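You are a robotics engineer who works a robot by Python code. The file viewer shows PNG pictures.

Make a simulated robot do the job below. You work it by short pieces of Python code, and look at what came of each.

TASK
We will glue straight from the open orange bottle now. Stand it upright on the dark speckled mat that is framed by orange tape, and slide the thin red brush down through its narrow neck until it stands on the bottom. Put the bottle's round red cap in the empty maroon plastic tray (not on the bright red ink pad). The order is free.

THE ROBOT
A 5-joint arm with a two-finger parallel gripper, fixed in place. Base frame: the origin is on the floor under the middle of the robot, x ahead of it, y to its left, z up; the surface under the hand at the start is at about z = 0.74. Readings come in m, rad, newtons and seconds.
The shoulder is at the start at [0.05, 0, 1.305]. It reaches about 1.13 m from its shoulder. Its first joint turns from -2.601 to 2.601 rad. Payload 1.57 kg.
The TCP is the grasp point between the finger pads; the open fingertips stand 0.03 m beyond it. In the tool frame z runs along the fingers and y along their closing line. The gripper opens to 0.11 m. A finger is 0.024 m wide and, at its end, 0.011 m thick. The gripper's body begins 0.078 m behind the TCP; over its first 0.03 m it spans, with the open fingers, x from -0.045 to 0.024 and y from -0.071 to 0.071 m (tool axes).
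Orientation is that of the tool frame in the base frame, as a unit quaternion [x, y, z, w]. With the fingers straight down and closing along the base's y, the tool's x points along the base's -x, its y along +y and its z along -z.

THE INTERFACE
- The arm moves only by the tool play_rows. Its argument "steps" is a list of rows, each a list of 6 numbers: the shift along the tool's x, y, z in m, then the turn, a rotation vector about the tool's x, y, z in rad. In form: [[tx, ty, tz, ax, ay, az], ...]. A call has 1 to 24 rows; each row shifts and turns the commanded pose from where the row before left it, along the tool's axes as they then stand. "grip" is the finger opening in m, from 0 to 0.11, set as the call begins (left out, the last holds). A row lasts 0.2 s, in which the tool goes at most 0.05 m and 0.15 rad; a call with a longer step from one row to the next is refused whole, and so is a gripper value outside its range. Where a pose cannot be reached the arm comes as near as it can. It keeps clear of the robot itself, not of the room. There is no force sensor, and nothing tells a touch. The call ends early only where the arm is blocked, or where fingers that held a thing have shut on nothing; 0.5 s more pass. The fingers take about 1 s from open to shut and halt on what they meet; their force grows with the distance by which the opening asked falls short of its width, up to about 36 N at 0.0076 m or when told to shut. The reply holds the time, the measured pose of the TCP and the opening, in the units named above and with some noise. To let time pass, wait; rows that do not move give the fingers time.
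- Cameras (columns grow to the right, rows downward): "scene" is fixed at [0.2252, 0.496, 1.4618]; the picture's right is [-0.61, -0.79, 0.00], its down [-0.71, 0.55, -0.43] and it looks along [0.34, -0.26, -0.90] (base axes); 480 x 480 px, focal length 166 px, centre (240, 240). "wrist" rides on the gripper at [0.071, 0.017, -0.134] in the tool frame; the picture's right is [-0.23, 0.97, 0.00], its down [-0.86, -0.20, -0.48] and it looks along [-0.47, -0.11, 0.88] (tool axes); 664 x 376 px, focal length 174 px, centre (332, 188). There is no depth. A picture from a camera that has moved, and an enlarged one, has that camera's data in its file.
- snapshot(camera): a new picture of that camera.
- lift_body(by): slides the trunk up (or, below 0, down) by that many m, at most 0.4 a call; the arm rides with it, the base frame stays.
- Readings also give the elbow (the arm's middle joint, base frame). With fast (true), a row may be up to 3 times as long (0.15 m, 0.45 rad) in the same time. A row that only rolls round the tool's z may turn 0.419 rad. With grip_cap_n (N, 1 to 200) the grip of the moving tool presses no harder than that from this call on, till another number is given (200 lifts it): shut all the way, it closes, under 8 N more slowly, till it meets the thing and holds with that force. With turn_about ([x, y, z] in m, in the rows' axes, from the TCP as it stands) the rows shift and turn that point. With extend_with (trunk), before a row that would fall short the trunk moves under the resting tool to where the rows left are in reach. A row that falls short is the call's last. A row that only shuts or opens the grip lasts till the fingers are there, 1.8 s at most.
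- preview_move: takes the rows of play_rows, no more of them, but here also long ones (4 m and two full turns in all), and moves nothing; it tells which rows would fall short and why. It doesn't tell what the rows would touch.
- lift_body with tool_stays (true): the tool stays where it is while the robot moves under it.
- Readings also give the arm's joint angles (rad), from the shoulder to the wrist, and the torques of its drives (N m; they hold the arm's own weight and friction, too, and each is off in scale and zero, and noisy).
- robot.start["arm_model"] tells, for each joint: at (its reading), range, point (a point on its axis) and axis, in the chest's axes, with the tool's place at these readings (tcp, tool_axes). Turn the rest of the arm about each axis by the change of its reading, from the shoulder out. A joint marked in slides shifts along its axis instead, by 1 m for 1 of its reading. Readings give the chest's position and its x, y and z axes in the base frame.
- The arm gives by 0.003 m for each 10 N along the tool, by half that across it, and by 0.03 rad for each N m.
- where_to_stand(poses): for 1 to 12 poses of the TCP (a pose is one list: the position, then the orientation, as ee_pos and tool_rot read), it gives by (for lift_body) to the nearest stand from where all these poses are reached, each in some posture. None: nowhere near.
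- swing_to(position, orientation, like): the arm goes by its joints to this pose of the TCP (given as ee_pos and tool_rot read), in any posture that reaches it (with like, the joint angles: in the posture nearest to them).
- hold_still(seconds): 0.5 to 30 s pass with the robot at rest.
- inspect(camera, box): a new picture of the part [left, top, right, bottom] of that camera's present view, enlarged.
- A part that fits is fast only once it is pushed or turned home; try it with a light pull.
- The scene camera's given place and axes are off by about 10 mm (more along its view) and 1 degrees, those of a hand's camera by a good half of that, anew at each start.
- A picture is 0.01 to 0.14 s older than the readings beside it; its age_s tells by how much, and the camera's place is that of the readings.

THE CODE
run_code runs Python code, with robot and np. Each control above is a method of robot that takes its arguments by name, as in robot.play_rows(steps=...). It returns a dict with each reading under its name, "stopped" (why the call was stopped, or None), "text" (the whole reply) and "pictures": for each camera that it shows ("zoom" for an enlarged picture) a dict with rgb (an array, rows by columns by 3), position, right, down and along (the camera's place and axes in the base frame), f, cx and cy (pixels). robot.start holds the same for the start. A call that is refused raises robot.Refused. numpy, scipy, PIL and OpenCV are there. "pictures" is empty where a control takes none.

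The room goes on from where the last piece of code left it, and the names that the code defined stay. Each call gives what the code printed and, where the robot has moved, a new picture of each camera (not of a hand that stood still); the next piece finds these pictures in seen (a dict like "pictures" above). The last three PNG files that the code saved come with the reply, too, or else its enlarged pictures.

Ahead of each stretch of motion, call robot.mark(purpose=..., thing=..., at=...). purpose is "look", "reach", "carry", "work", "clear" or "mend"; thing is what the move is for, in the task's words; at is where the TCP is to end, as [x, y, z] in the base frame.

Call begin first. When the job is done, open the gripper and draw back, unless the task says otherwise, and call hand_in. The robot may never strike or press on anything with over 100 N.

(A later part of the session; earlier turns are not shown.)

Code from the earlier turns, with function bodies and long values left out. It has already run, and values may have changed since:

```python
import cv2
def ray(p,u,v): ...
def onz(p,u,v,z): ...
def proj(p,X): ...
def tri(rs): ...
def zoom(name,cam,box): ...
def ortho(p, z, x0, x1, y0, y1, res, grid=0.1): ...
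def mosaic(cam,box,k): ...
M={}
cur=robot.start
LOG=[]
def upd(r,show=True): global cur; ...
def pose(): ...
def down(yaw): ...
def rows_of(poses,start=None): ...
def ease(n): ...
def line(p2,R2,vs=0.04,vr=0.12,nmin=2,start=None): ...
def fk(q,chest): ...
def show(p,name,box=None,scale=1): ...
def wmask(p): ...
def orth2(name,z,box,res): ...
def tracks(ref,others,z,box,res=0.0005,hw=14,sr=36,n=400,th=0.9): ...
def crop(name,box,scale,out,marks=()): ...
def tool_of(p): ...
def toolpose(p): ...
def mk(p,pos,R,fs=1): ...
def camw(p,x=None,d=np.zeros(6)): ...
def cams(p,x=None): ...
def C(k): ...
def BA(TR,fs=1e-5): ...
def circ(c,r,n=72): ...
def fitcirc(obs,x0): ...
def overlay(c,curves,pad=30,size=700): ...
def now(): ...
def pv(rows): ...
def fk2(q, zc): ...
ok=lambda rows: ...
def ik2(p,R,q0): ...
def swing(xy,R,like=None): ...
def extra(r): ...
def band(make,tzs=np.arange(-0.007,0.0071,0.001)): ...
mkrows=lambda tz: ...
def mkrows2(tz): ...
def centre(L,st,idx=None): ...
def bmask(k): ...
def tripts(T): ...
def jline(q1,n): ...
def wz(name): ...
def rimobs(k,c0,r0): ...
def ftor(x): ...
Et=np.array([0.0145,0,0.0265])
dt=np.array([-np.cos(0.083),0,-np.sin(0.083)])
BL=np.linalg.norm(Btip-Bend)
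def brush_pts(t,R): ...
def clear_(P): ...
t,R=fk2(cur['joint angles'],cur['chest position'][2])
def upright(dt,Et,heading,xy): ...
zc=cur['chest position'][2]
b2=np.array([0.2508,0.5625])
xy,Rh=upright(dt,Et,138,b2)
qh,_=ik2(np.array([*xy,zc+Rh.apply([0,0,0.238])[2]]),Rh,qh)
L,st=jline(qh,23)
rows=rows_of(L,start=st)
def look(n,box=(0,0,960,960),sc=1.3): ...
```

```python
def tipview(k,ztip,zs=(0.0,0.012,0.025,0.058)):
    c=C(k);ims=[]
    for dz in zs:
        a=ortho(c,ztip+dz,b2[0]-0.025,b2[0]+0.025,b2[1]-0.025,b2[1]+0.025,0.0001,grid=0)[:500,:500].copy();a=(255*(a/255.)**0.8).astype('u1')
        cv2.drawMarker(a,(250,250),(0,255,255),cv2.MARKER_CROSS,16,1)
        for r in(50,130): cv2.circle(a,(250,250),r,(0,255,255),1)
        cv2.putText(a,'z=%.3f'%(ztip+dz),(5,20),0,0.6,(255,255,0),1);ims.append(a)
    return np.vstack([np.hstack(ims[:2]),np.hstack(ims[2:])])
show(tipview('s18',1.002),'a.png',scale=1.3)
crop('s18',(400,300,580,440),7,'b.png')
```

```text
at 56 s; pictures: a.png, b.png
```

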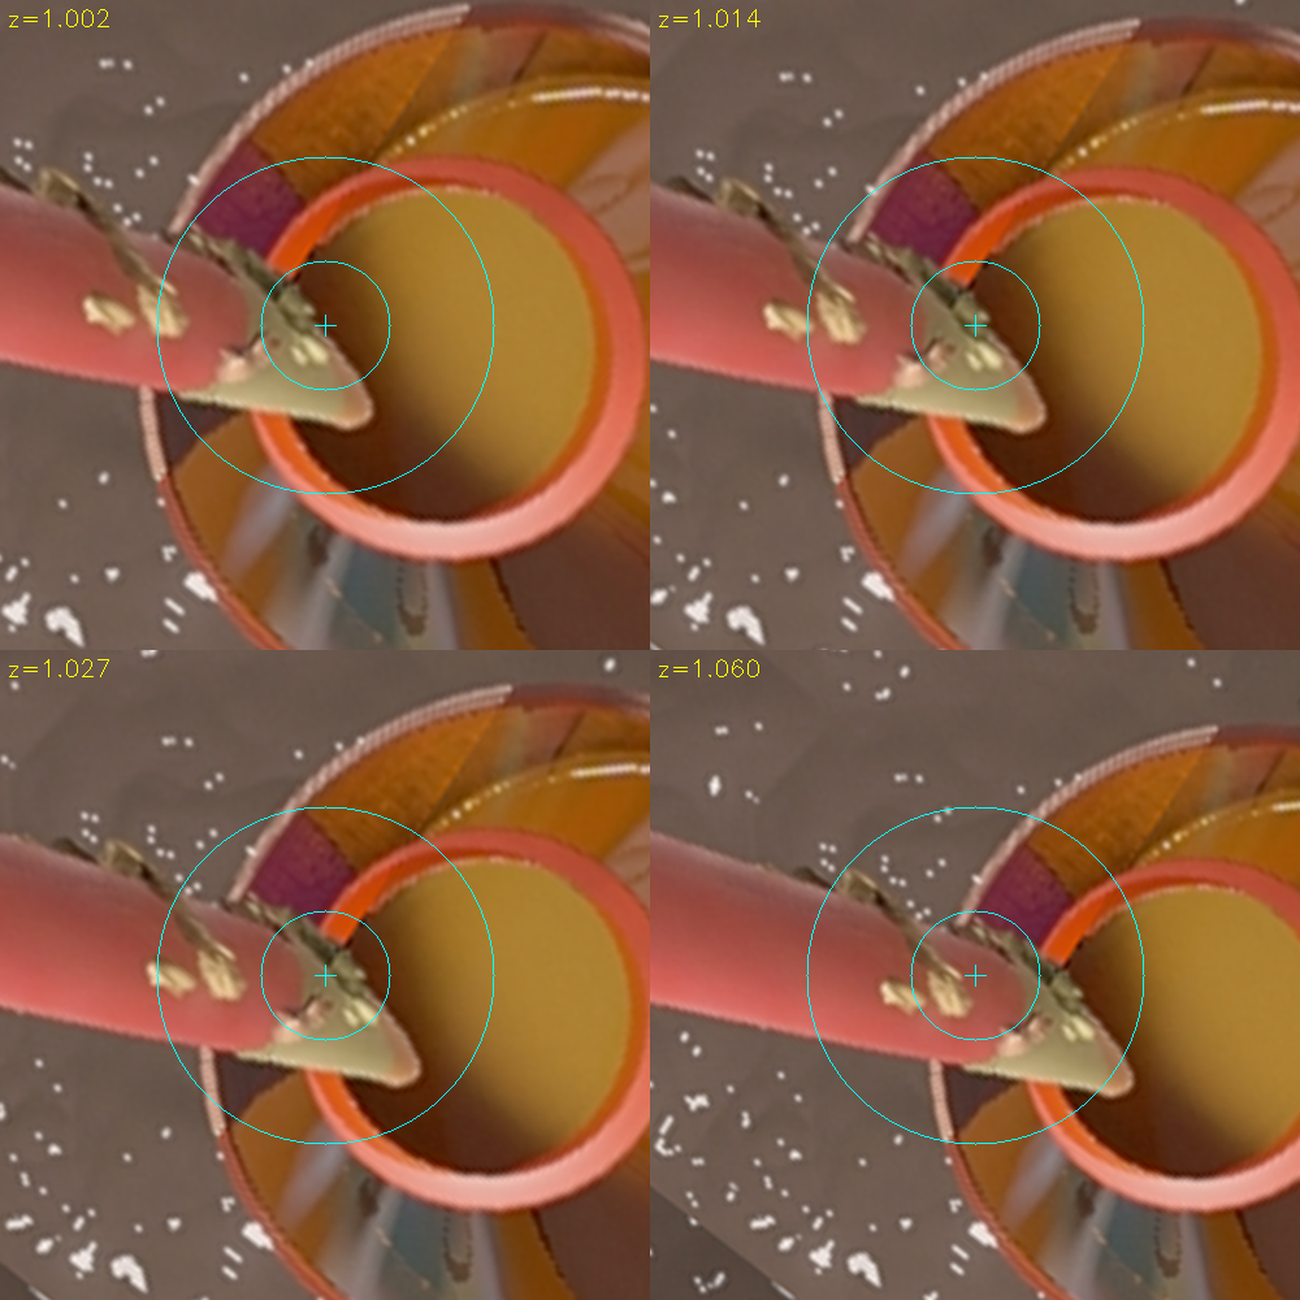

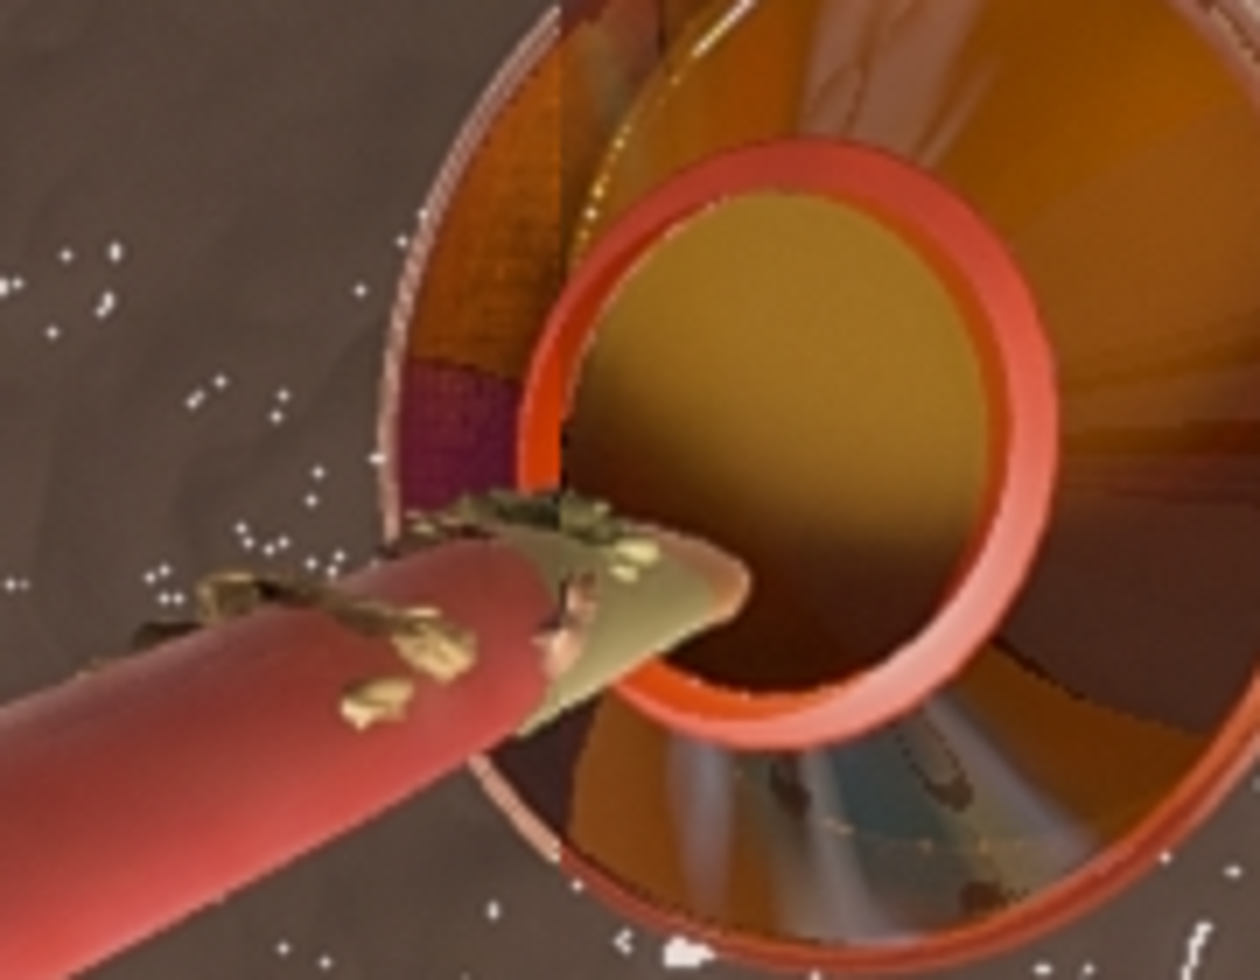

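```python
robot.mark(purpose='work',thing='the thin red brush',at=[0.269,0.544,1.025])
extra(upd(robot.lift_body(by=-0.047)))
look(19,box=(250,250,650,550),sc=3)
zt=brush_pts(*fk2(cur['joint angles'],cur['chest position'][2]))[-1,2]
show(tipview('s19',zt),'c.png')
```

```text
t 57.1 pos [0.2683, 0.5452, 1.2338] rot [-0.24, -0.631, -0.264, 0.688] open 0.0071 q [-0.773, 0.0, 0.0, 0.033, 1.66, -1.637, 1.574] tq [-0.17, 0.02, 0.03, 0.42, 0.9, 0.0, -0.01] chest [0.0004, 0.0003, 1.2132] stopped None
[0.2696 0.5446 1.2344] [0.2681 0.5447 1.2339] [[0.2508 0.5614 1.2512]
 [0.25   0.5631 0.9547]] [[0.2494 0.5614 1.2507]
 [0.249  0.5629 0.9542]]
at 57 s; pictures: scene, wrist, a.png, b.png, c.png
```

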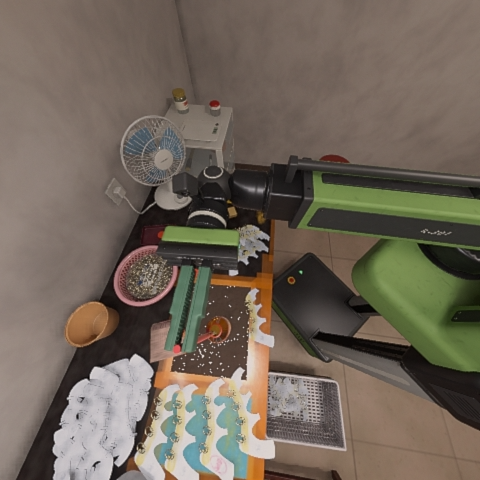

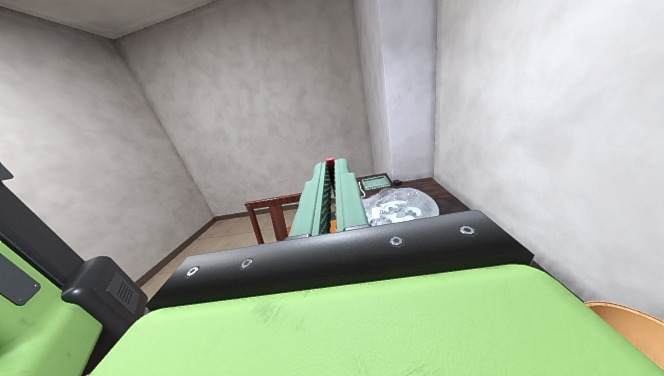

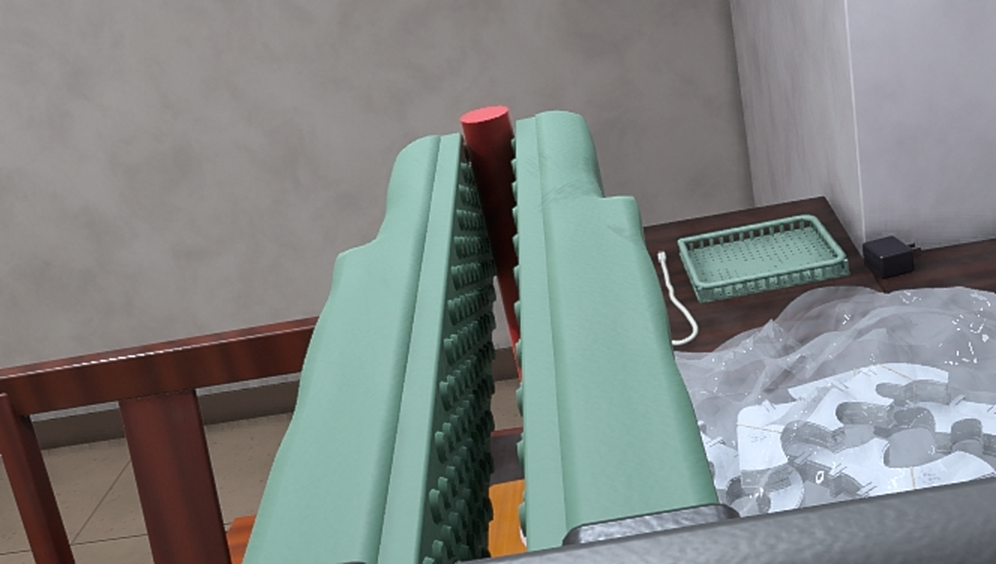

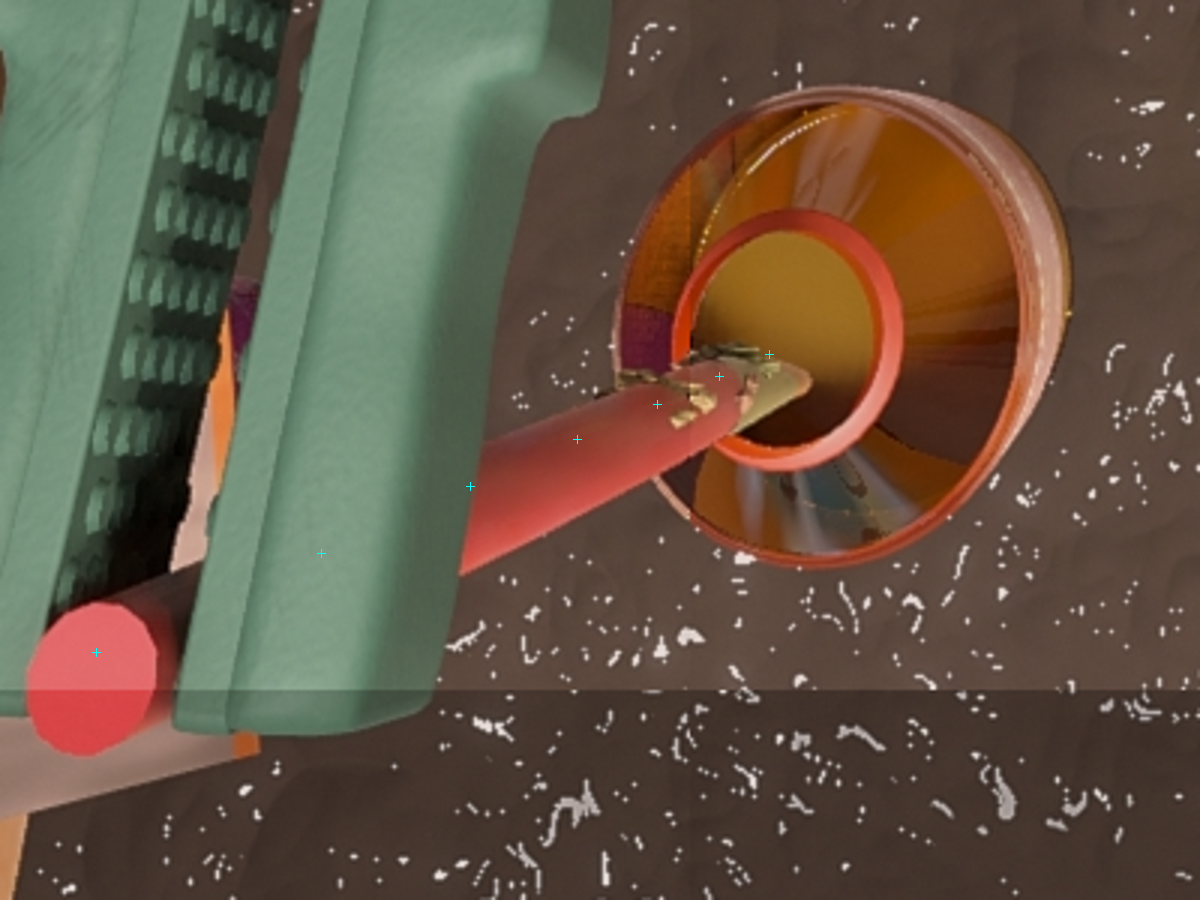

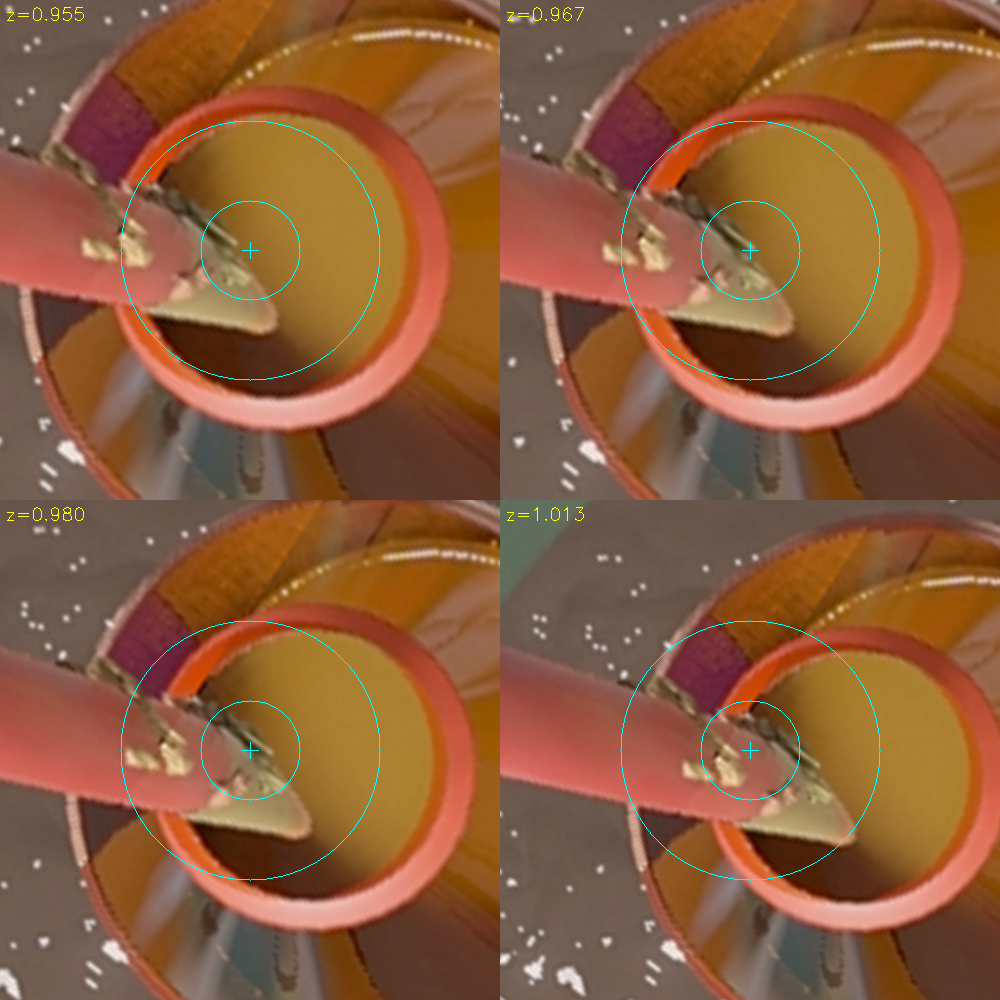

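```python
extra(upd(robot.lift_body(by=-0.025)));print(cur['chest axes'])
free=abs(cur['joint torques'][4]-0.95)<0.25 and abs(cur['joint angles'][4]-1.659)<0.005
print(free)
if free:
    zt=0.9545+cur['chest position'][2]-1.2132
    extra(upd(robot.lift_body(by=0.7485-zt)));print(cur['chest axes'])
look(20,box=(250,150,650,550),sc=2.5)
```

```text
t 58.0 pos [0.2683, 0.5443, 1.2086] rot [-0.24, -0.631, -0.264, 0.689] open 0.0071 q [-0.775, 0.0, 0.0, 0.033, 1.66, -1.637, 1.574] tq [-0.23, -0.01, 0.02, -0.2, 0.9, 0.02, -0.01] chest [0.0002, 0.0014, 1.1874] stopped None
[[1.0, 0.0, 0.0001], [0.0, 1.0, -0.0001], [-0.0001, 0.0001, 1.0]]
True
t 60.4 pos [0.2692, 0.5447, 1.03] rot [-0.24, -0.631, -0.264, 0.688] open 0.0071 q [-0.773, 0.0, 0.0, 0.033, 1.658, -1.637, 1.574] tq [-0.33, -0.02, 0.0, -0.15, 0.9, 0.03, -0.02] chest [-0.0012, 0.0001, 1.0088] stopped None
[[1.0, 0.0, 0.0001], [0.0, 1.0, -0.0001], [-0.0001, 0.0001, 1.0]]
[0.2695 0.5446 1.0295] [0.2691 0.545  1.0301] [[0.2508 0.5614 1.0462]
 [0.2504 0.5628 0.7498]] [[0.2503 0.5617 1.0469]
 [0.2501 0.5632 0.7504]]
at 61 s; pictures: scene, wrist, a.png, b.png
```

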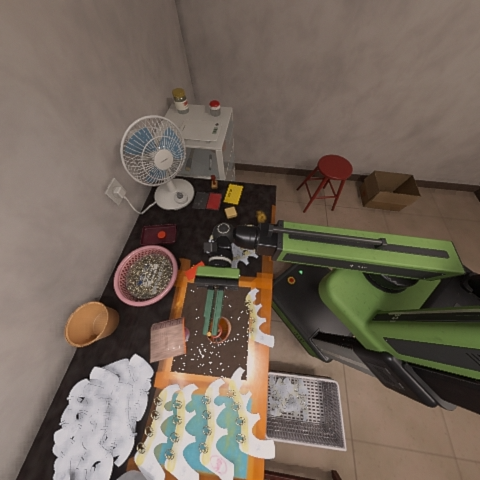

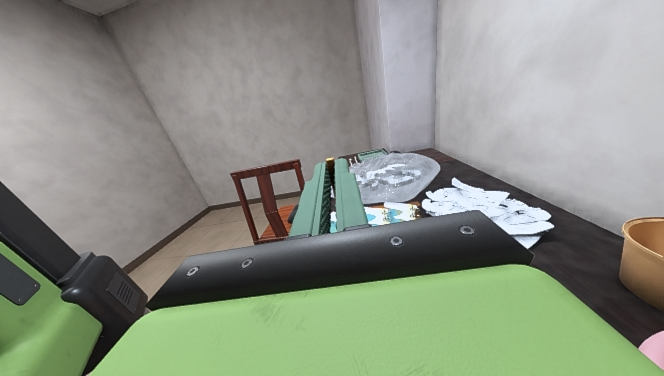

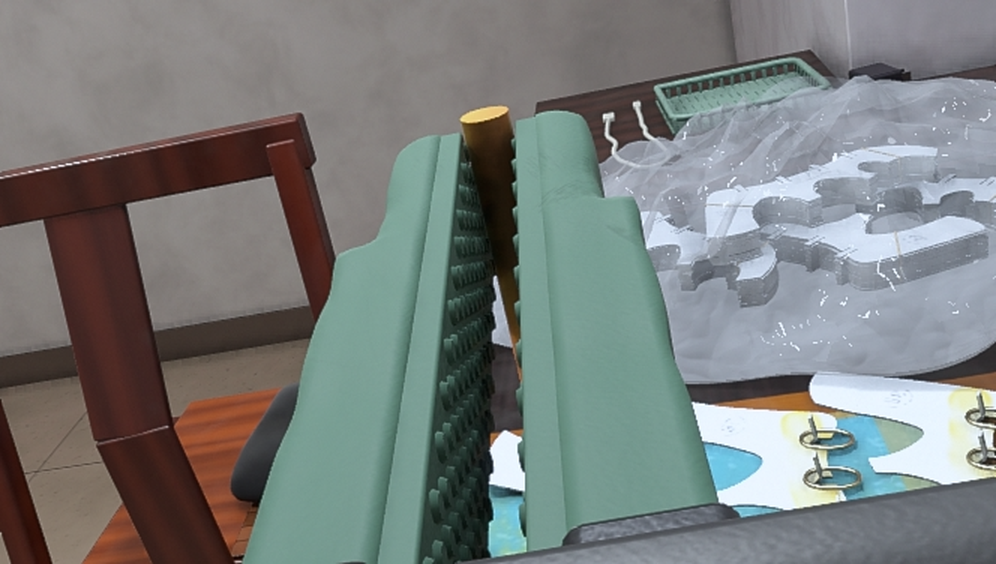

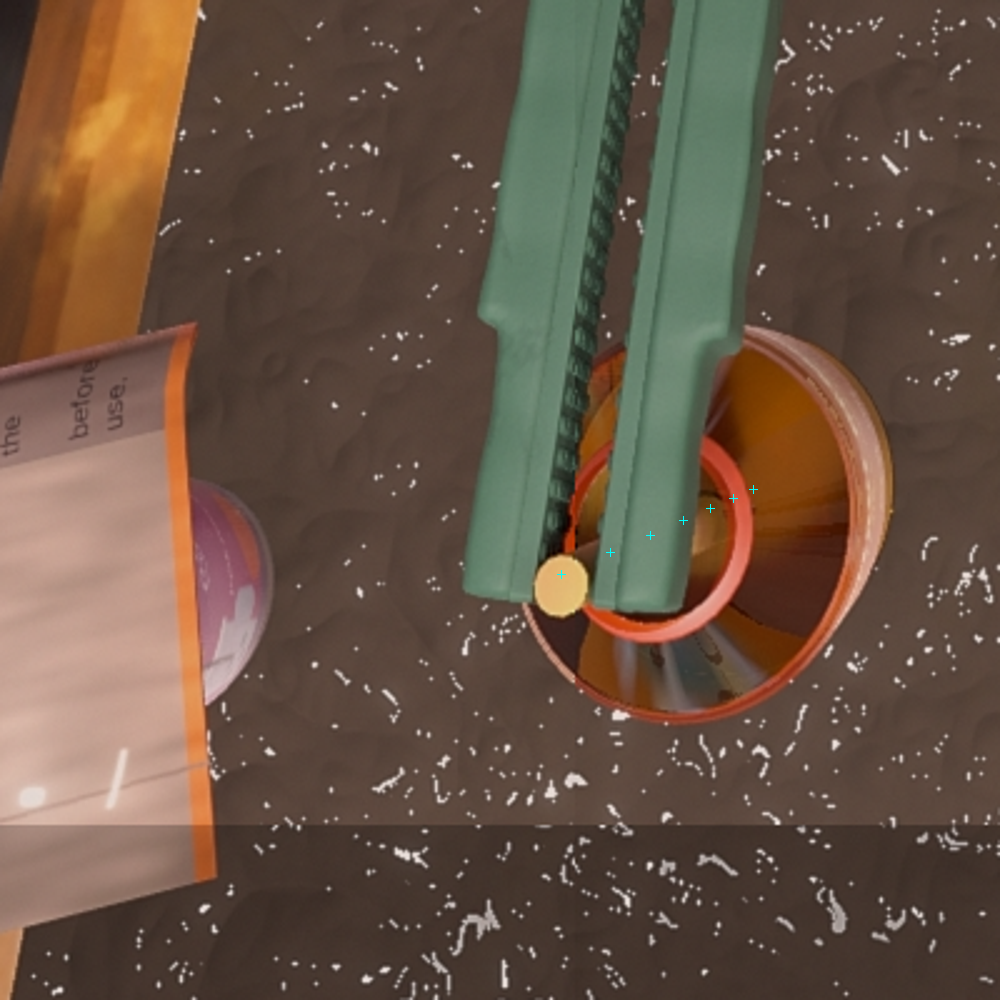

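```python
extra(upd(robot.lift_body(by=-0.006)));print(cur['chest axes'])
look(21,box=(250,150,650,550),sc=2.5)
```

```text
t 61.3 pos [0.2681, 0.5438, 1.0245] rot [-0.24, -0.63, -0.265, 0.69] open 0.0071 q [-0.775, 0.0, 0.0, 0.033, 1.662, -1.637, 1.574] tq [-0.18, -0.03, 0.02, 0.0, -0.23, 0.05, -0.01] chest [-0.0007, -0.0009, 1.0022] stopped None
[[1.0, 0.0, 0.0003], [0.0, 1.0, 0.0005], [-0.0003, -0.0005, 1.0]]
[0.2685 0.545  1.0238] [0.2682 0.5441 1.0252] [[0.2498 0.5617 1.0407]
 [0.2486 0.5639 0.7443]] [[0.2495 0.5608 1.042 ]
 [0.2484 0.5632 0.7456]]
at 61 s; pictures: scene, wrist, a.png, b.png
```

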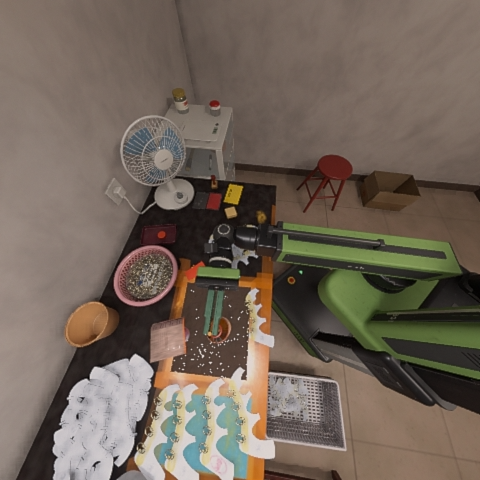

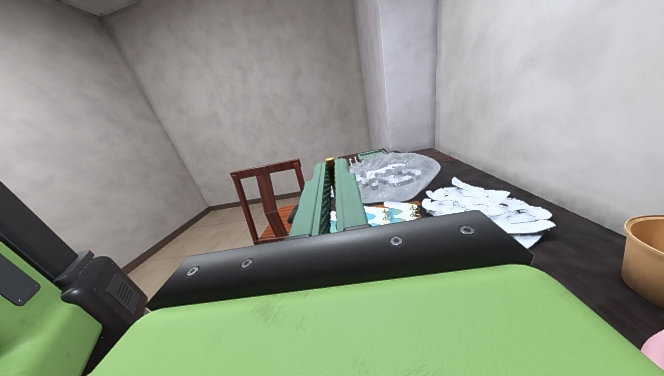

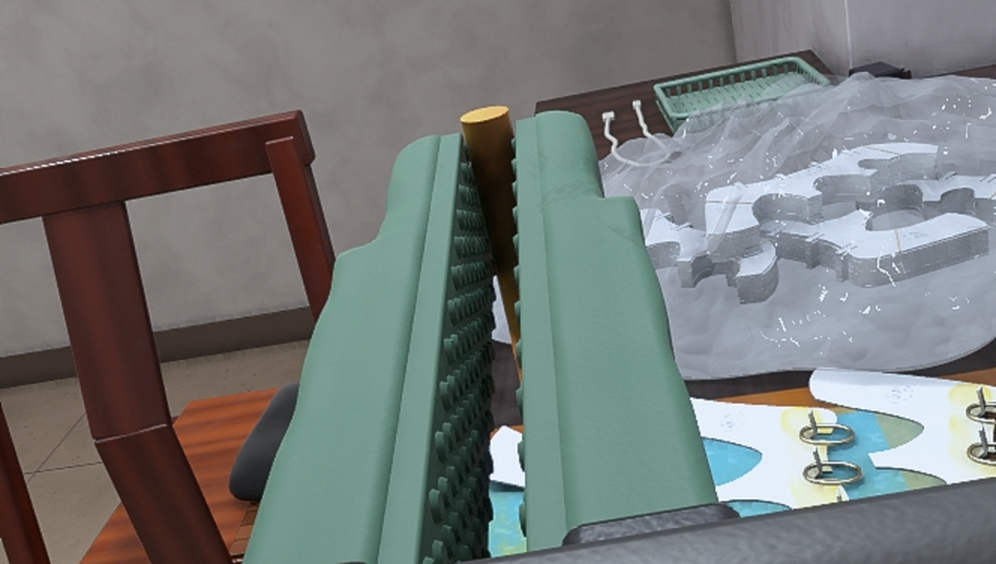

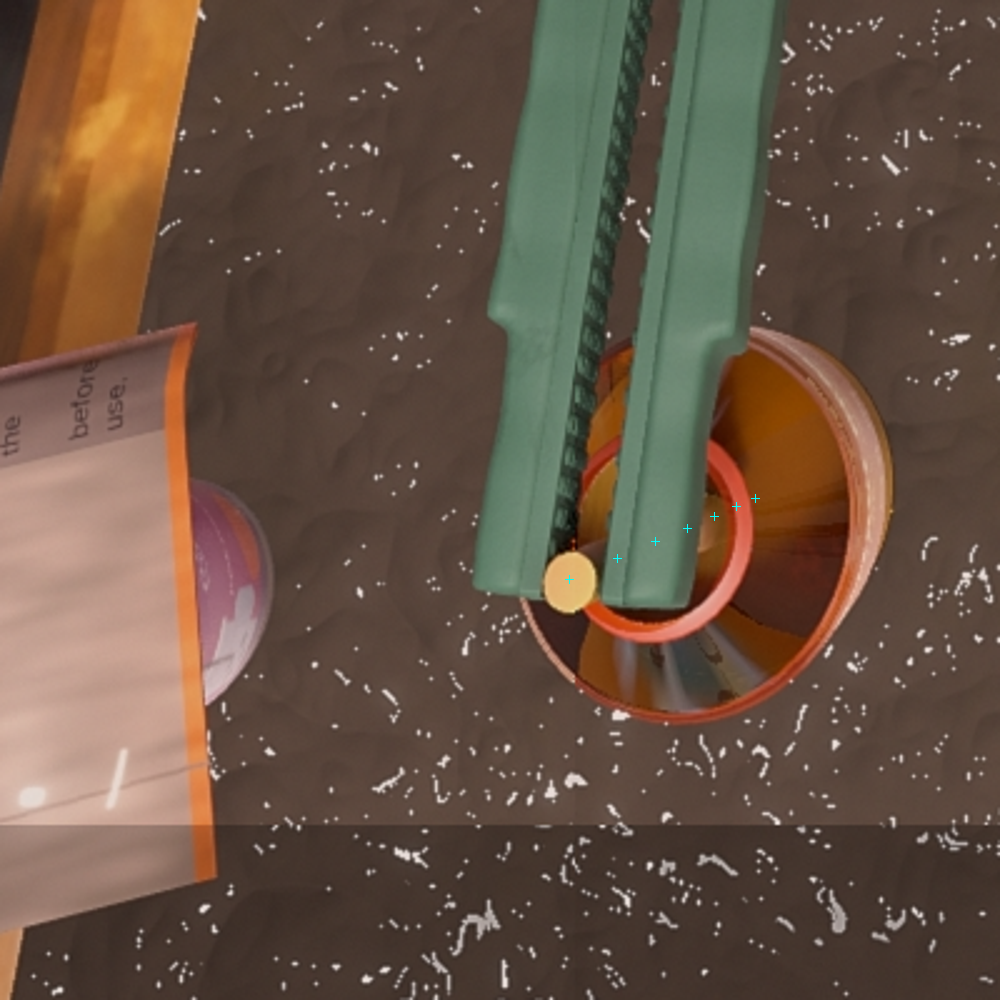

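```python
q1=list(cur['joint angles']);q1[0]=-0.40;q1[3]=0.075
robot.mark(purpose='clear',thing='the thin red brush',at=[float(v) for v in fk2(q1,cur['chest position'][2])[0]])
extra(upd(robot.play_rows(steps=[[0]*6],grip=0.085)))
L,st=jline(q1,7);rows=rows_of(L,start=st);print(np.array(rows)[:3],pv(rows))
extra(upd(robot.play_rows(steps=rows)))
M['w22']=mosaic('wrist',[166,94,498,282],4);M['w22']['rd']=LOG[-1];show(M['w22'],'a.png')
M['s22']=mosaic('scene',[80,160,320,400],6);show(M['s22'],'b.png')
```

```text
t 62.6 pos [0.269, 0.5436, 1.0229] rot [-0.243, -0.632, -0.263, 0.688] open 0.0854 q [-0.773, 0.0, 0.0, 0.033, 1.656, -1.637, 1.578] tq [-0.31, -0.01, 0.0, -0.38, 0.93, 0.09, -0.01] chest [-0.0005, -0.0004, 1.0022] stopped None
[[ 0.0019  0.0112 -0.0209 -0.0368  0.0006 -0.0036]
 [ 0.0028  0.0158 -0.0305 -0.0531  0.0009 -0.0052]
 [ 0.0034  0.0185 -0.0366 -0.0628  0.001  -0.0062]] every row is in reach
t 64.7 pos [0.4895, 0.4436, 1.0248] rot [-0.352, -0.573, -0.391, 0.629] open 0.0854 q [-0.401, 0.0, 0.0, 0.073, 1.667, -1.634, 1.571] tq [0.21, 0.0, 0.03, -0.31, 0.86, 0.07, 0.0] chest [-0.0005, -0.0005, 1.0022] stopped None
at 65 s; pictures: scene, wrist, a.png, b.png
```

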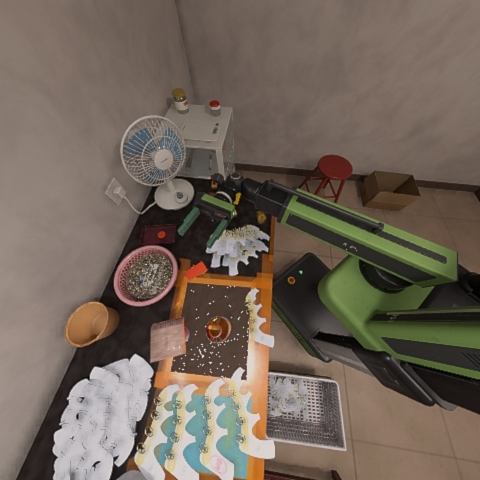

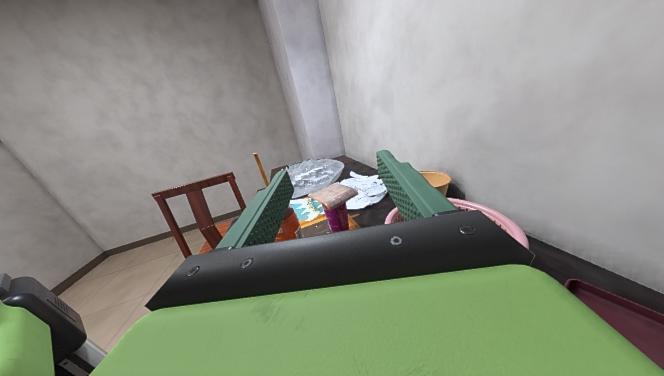

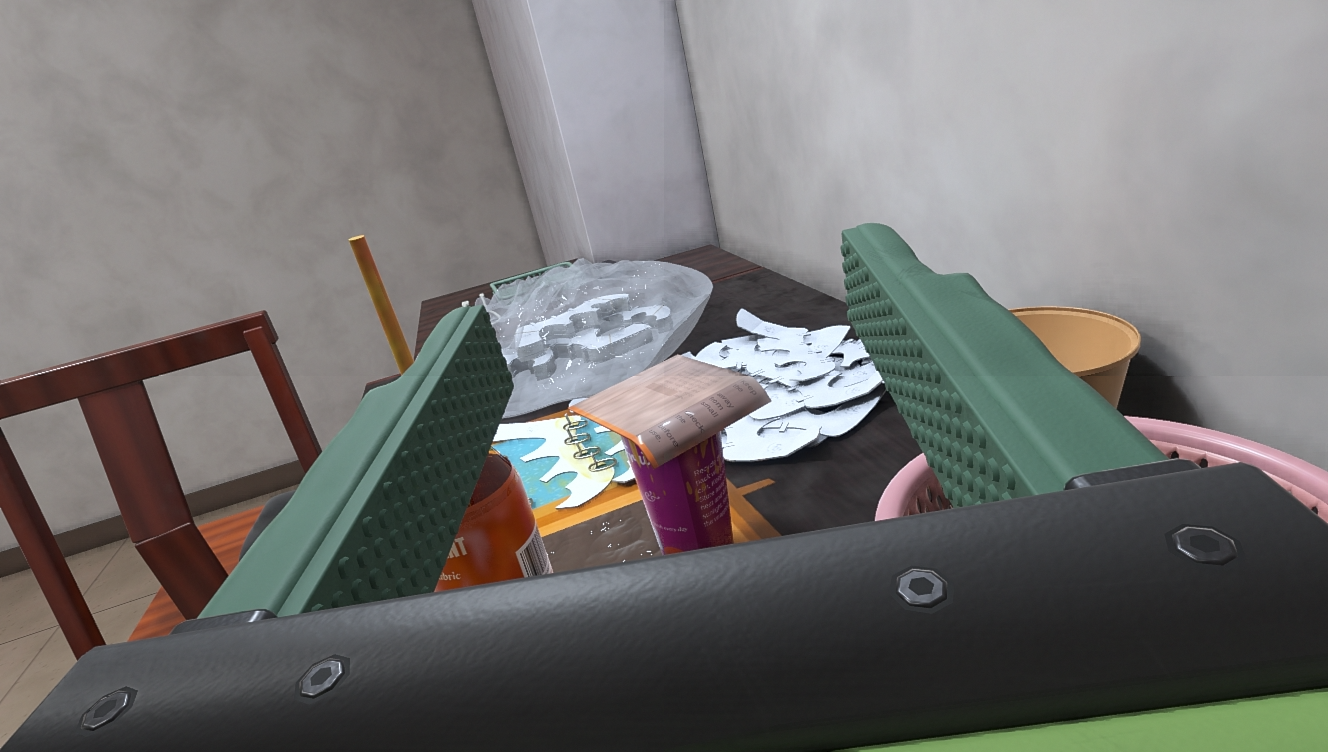

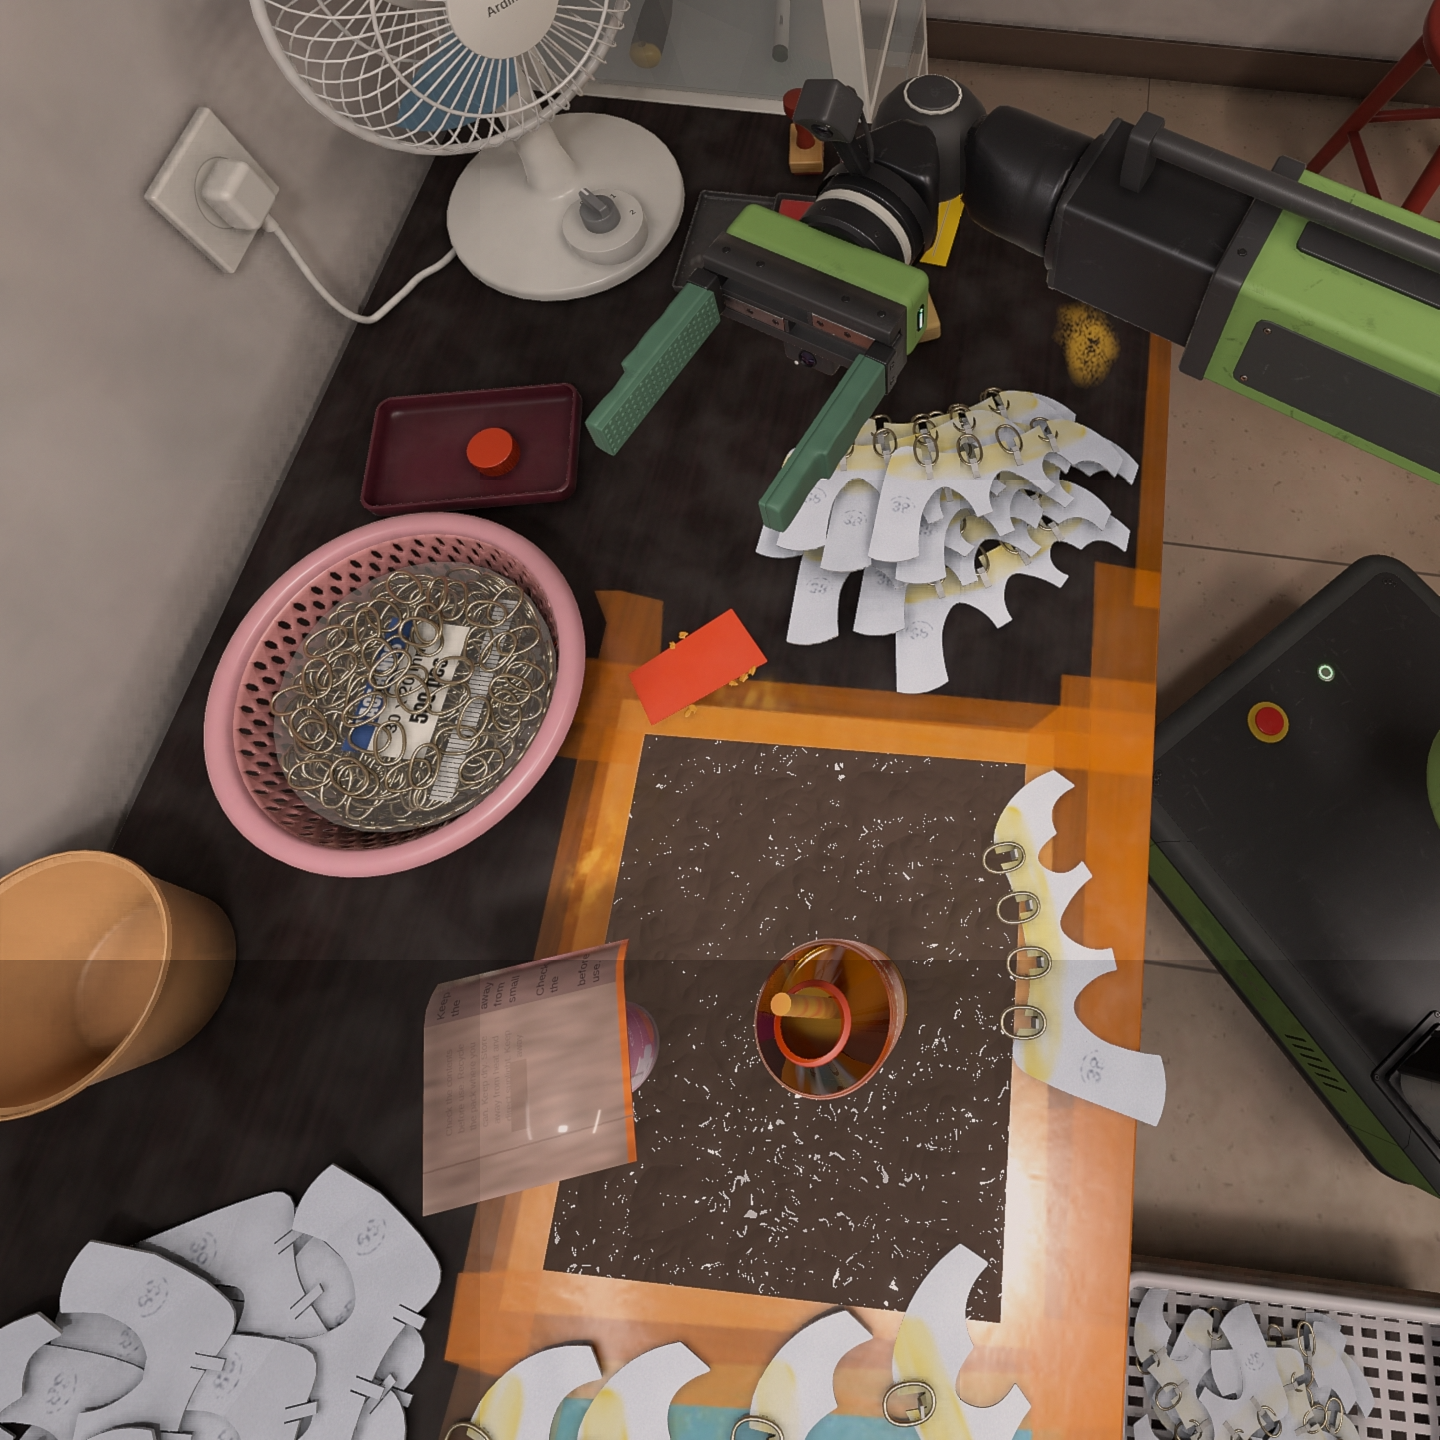

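```python
top,e=tri([ray(C('s22'),781,1004),ray(C('w22'),356,238)]);print(top,e,'tip z',top[2]-BL)
print('white piece moved',onz(C('s22'),897,692,0.742)-onz(C('s0'),891,681,0.742))
```

```text
[0.2595 0.5543 1.0413] [0.000432154870846516, 0.00043215487084659066] tip z 0.7448349384734545
white piece moved [-0.0092  0.0013  0.    ]
at 65 s; pictures: none, as the robot has not moved
```

Request:
hand_in()

```text
Handed in.
```

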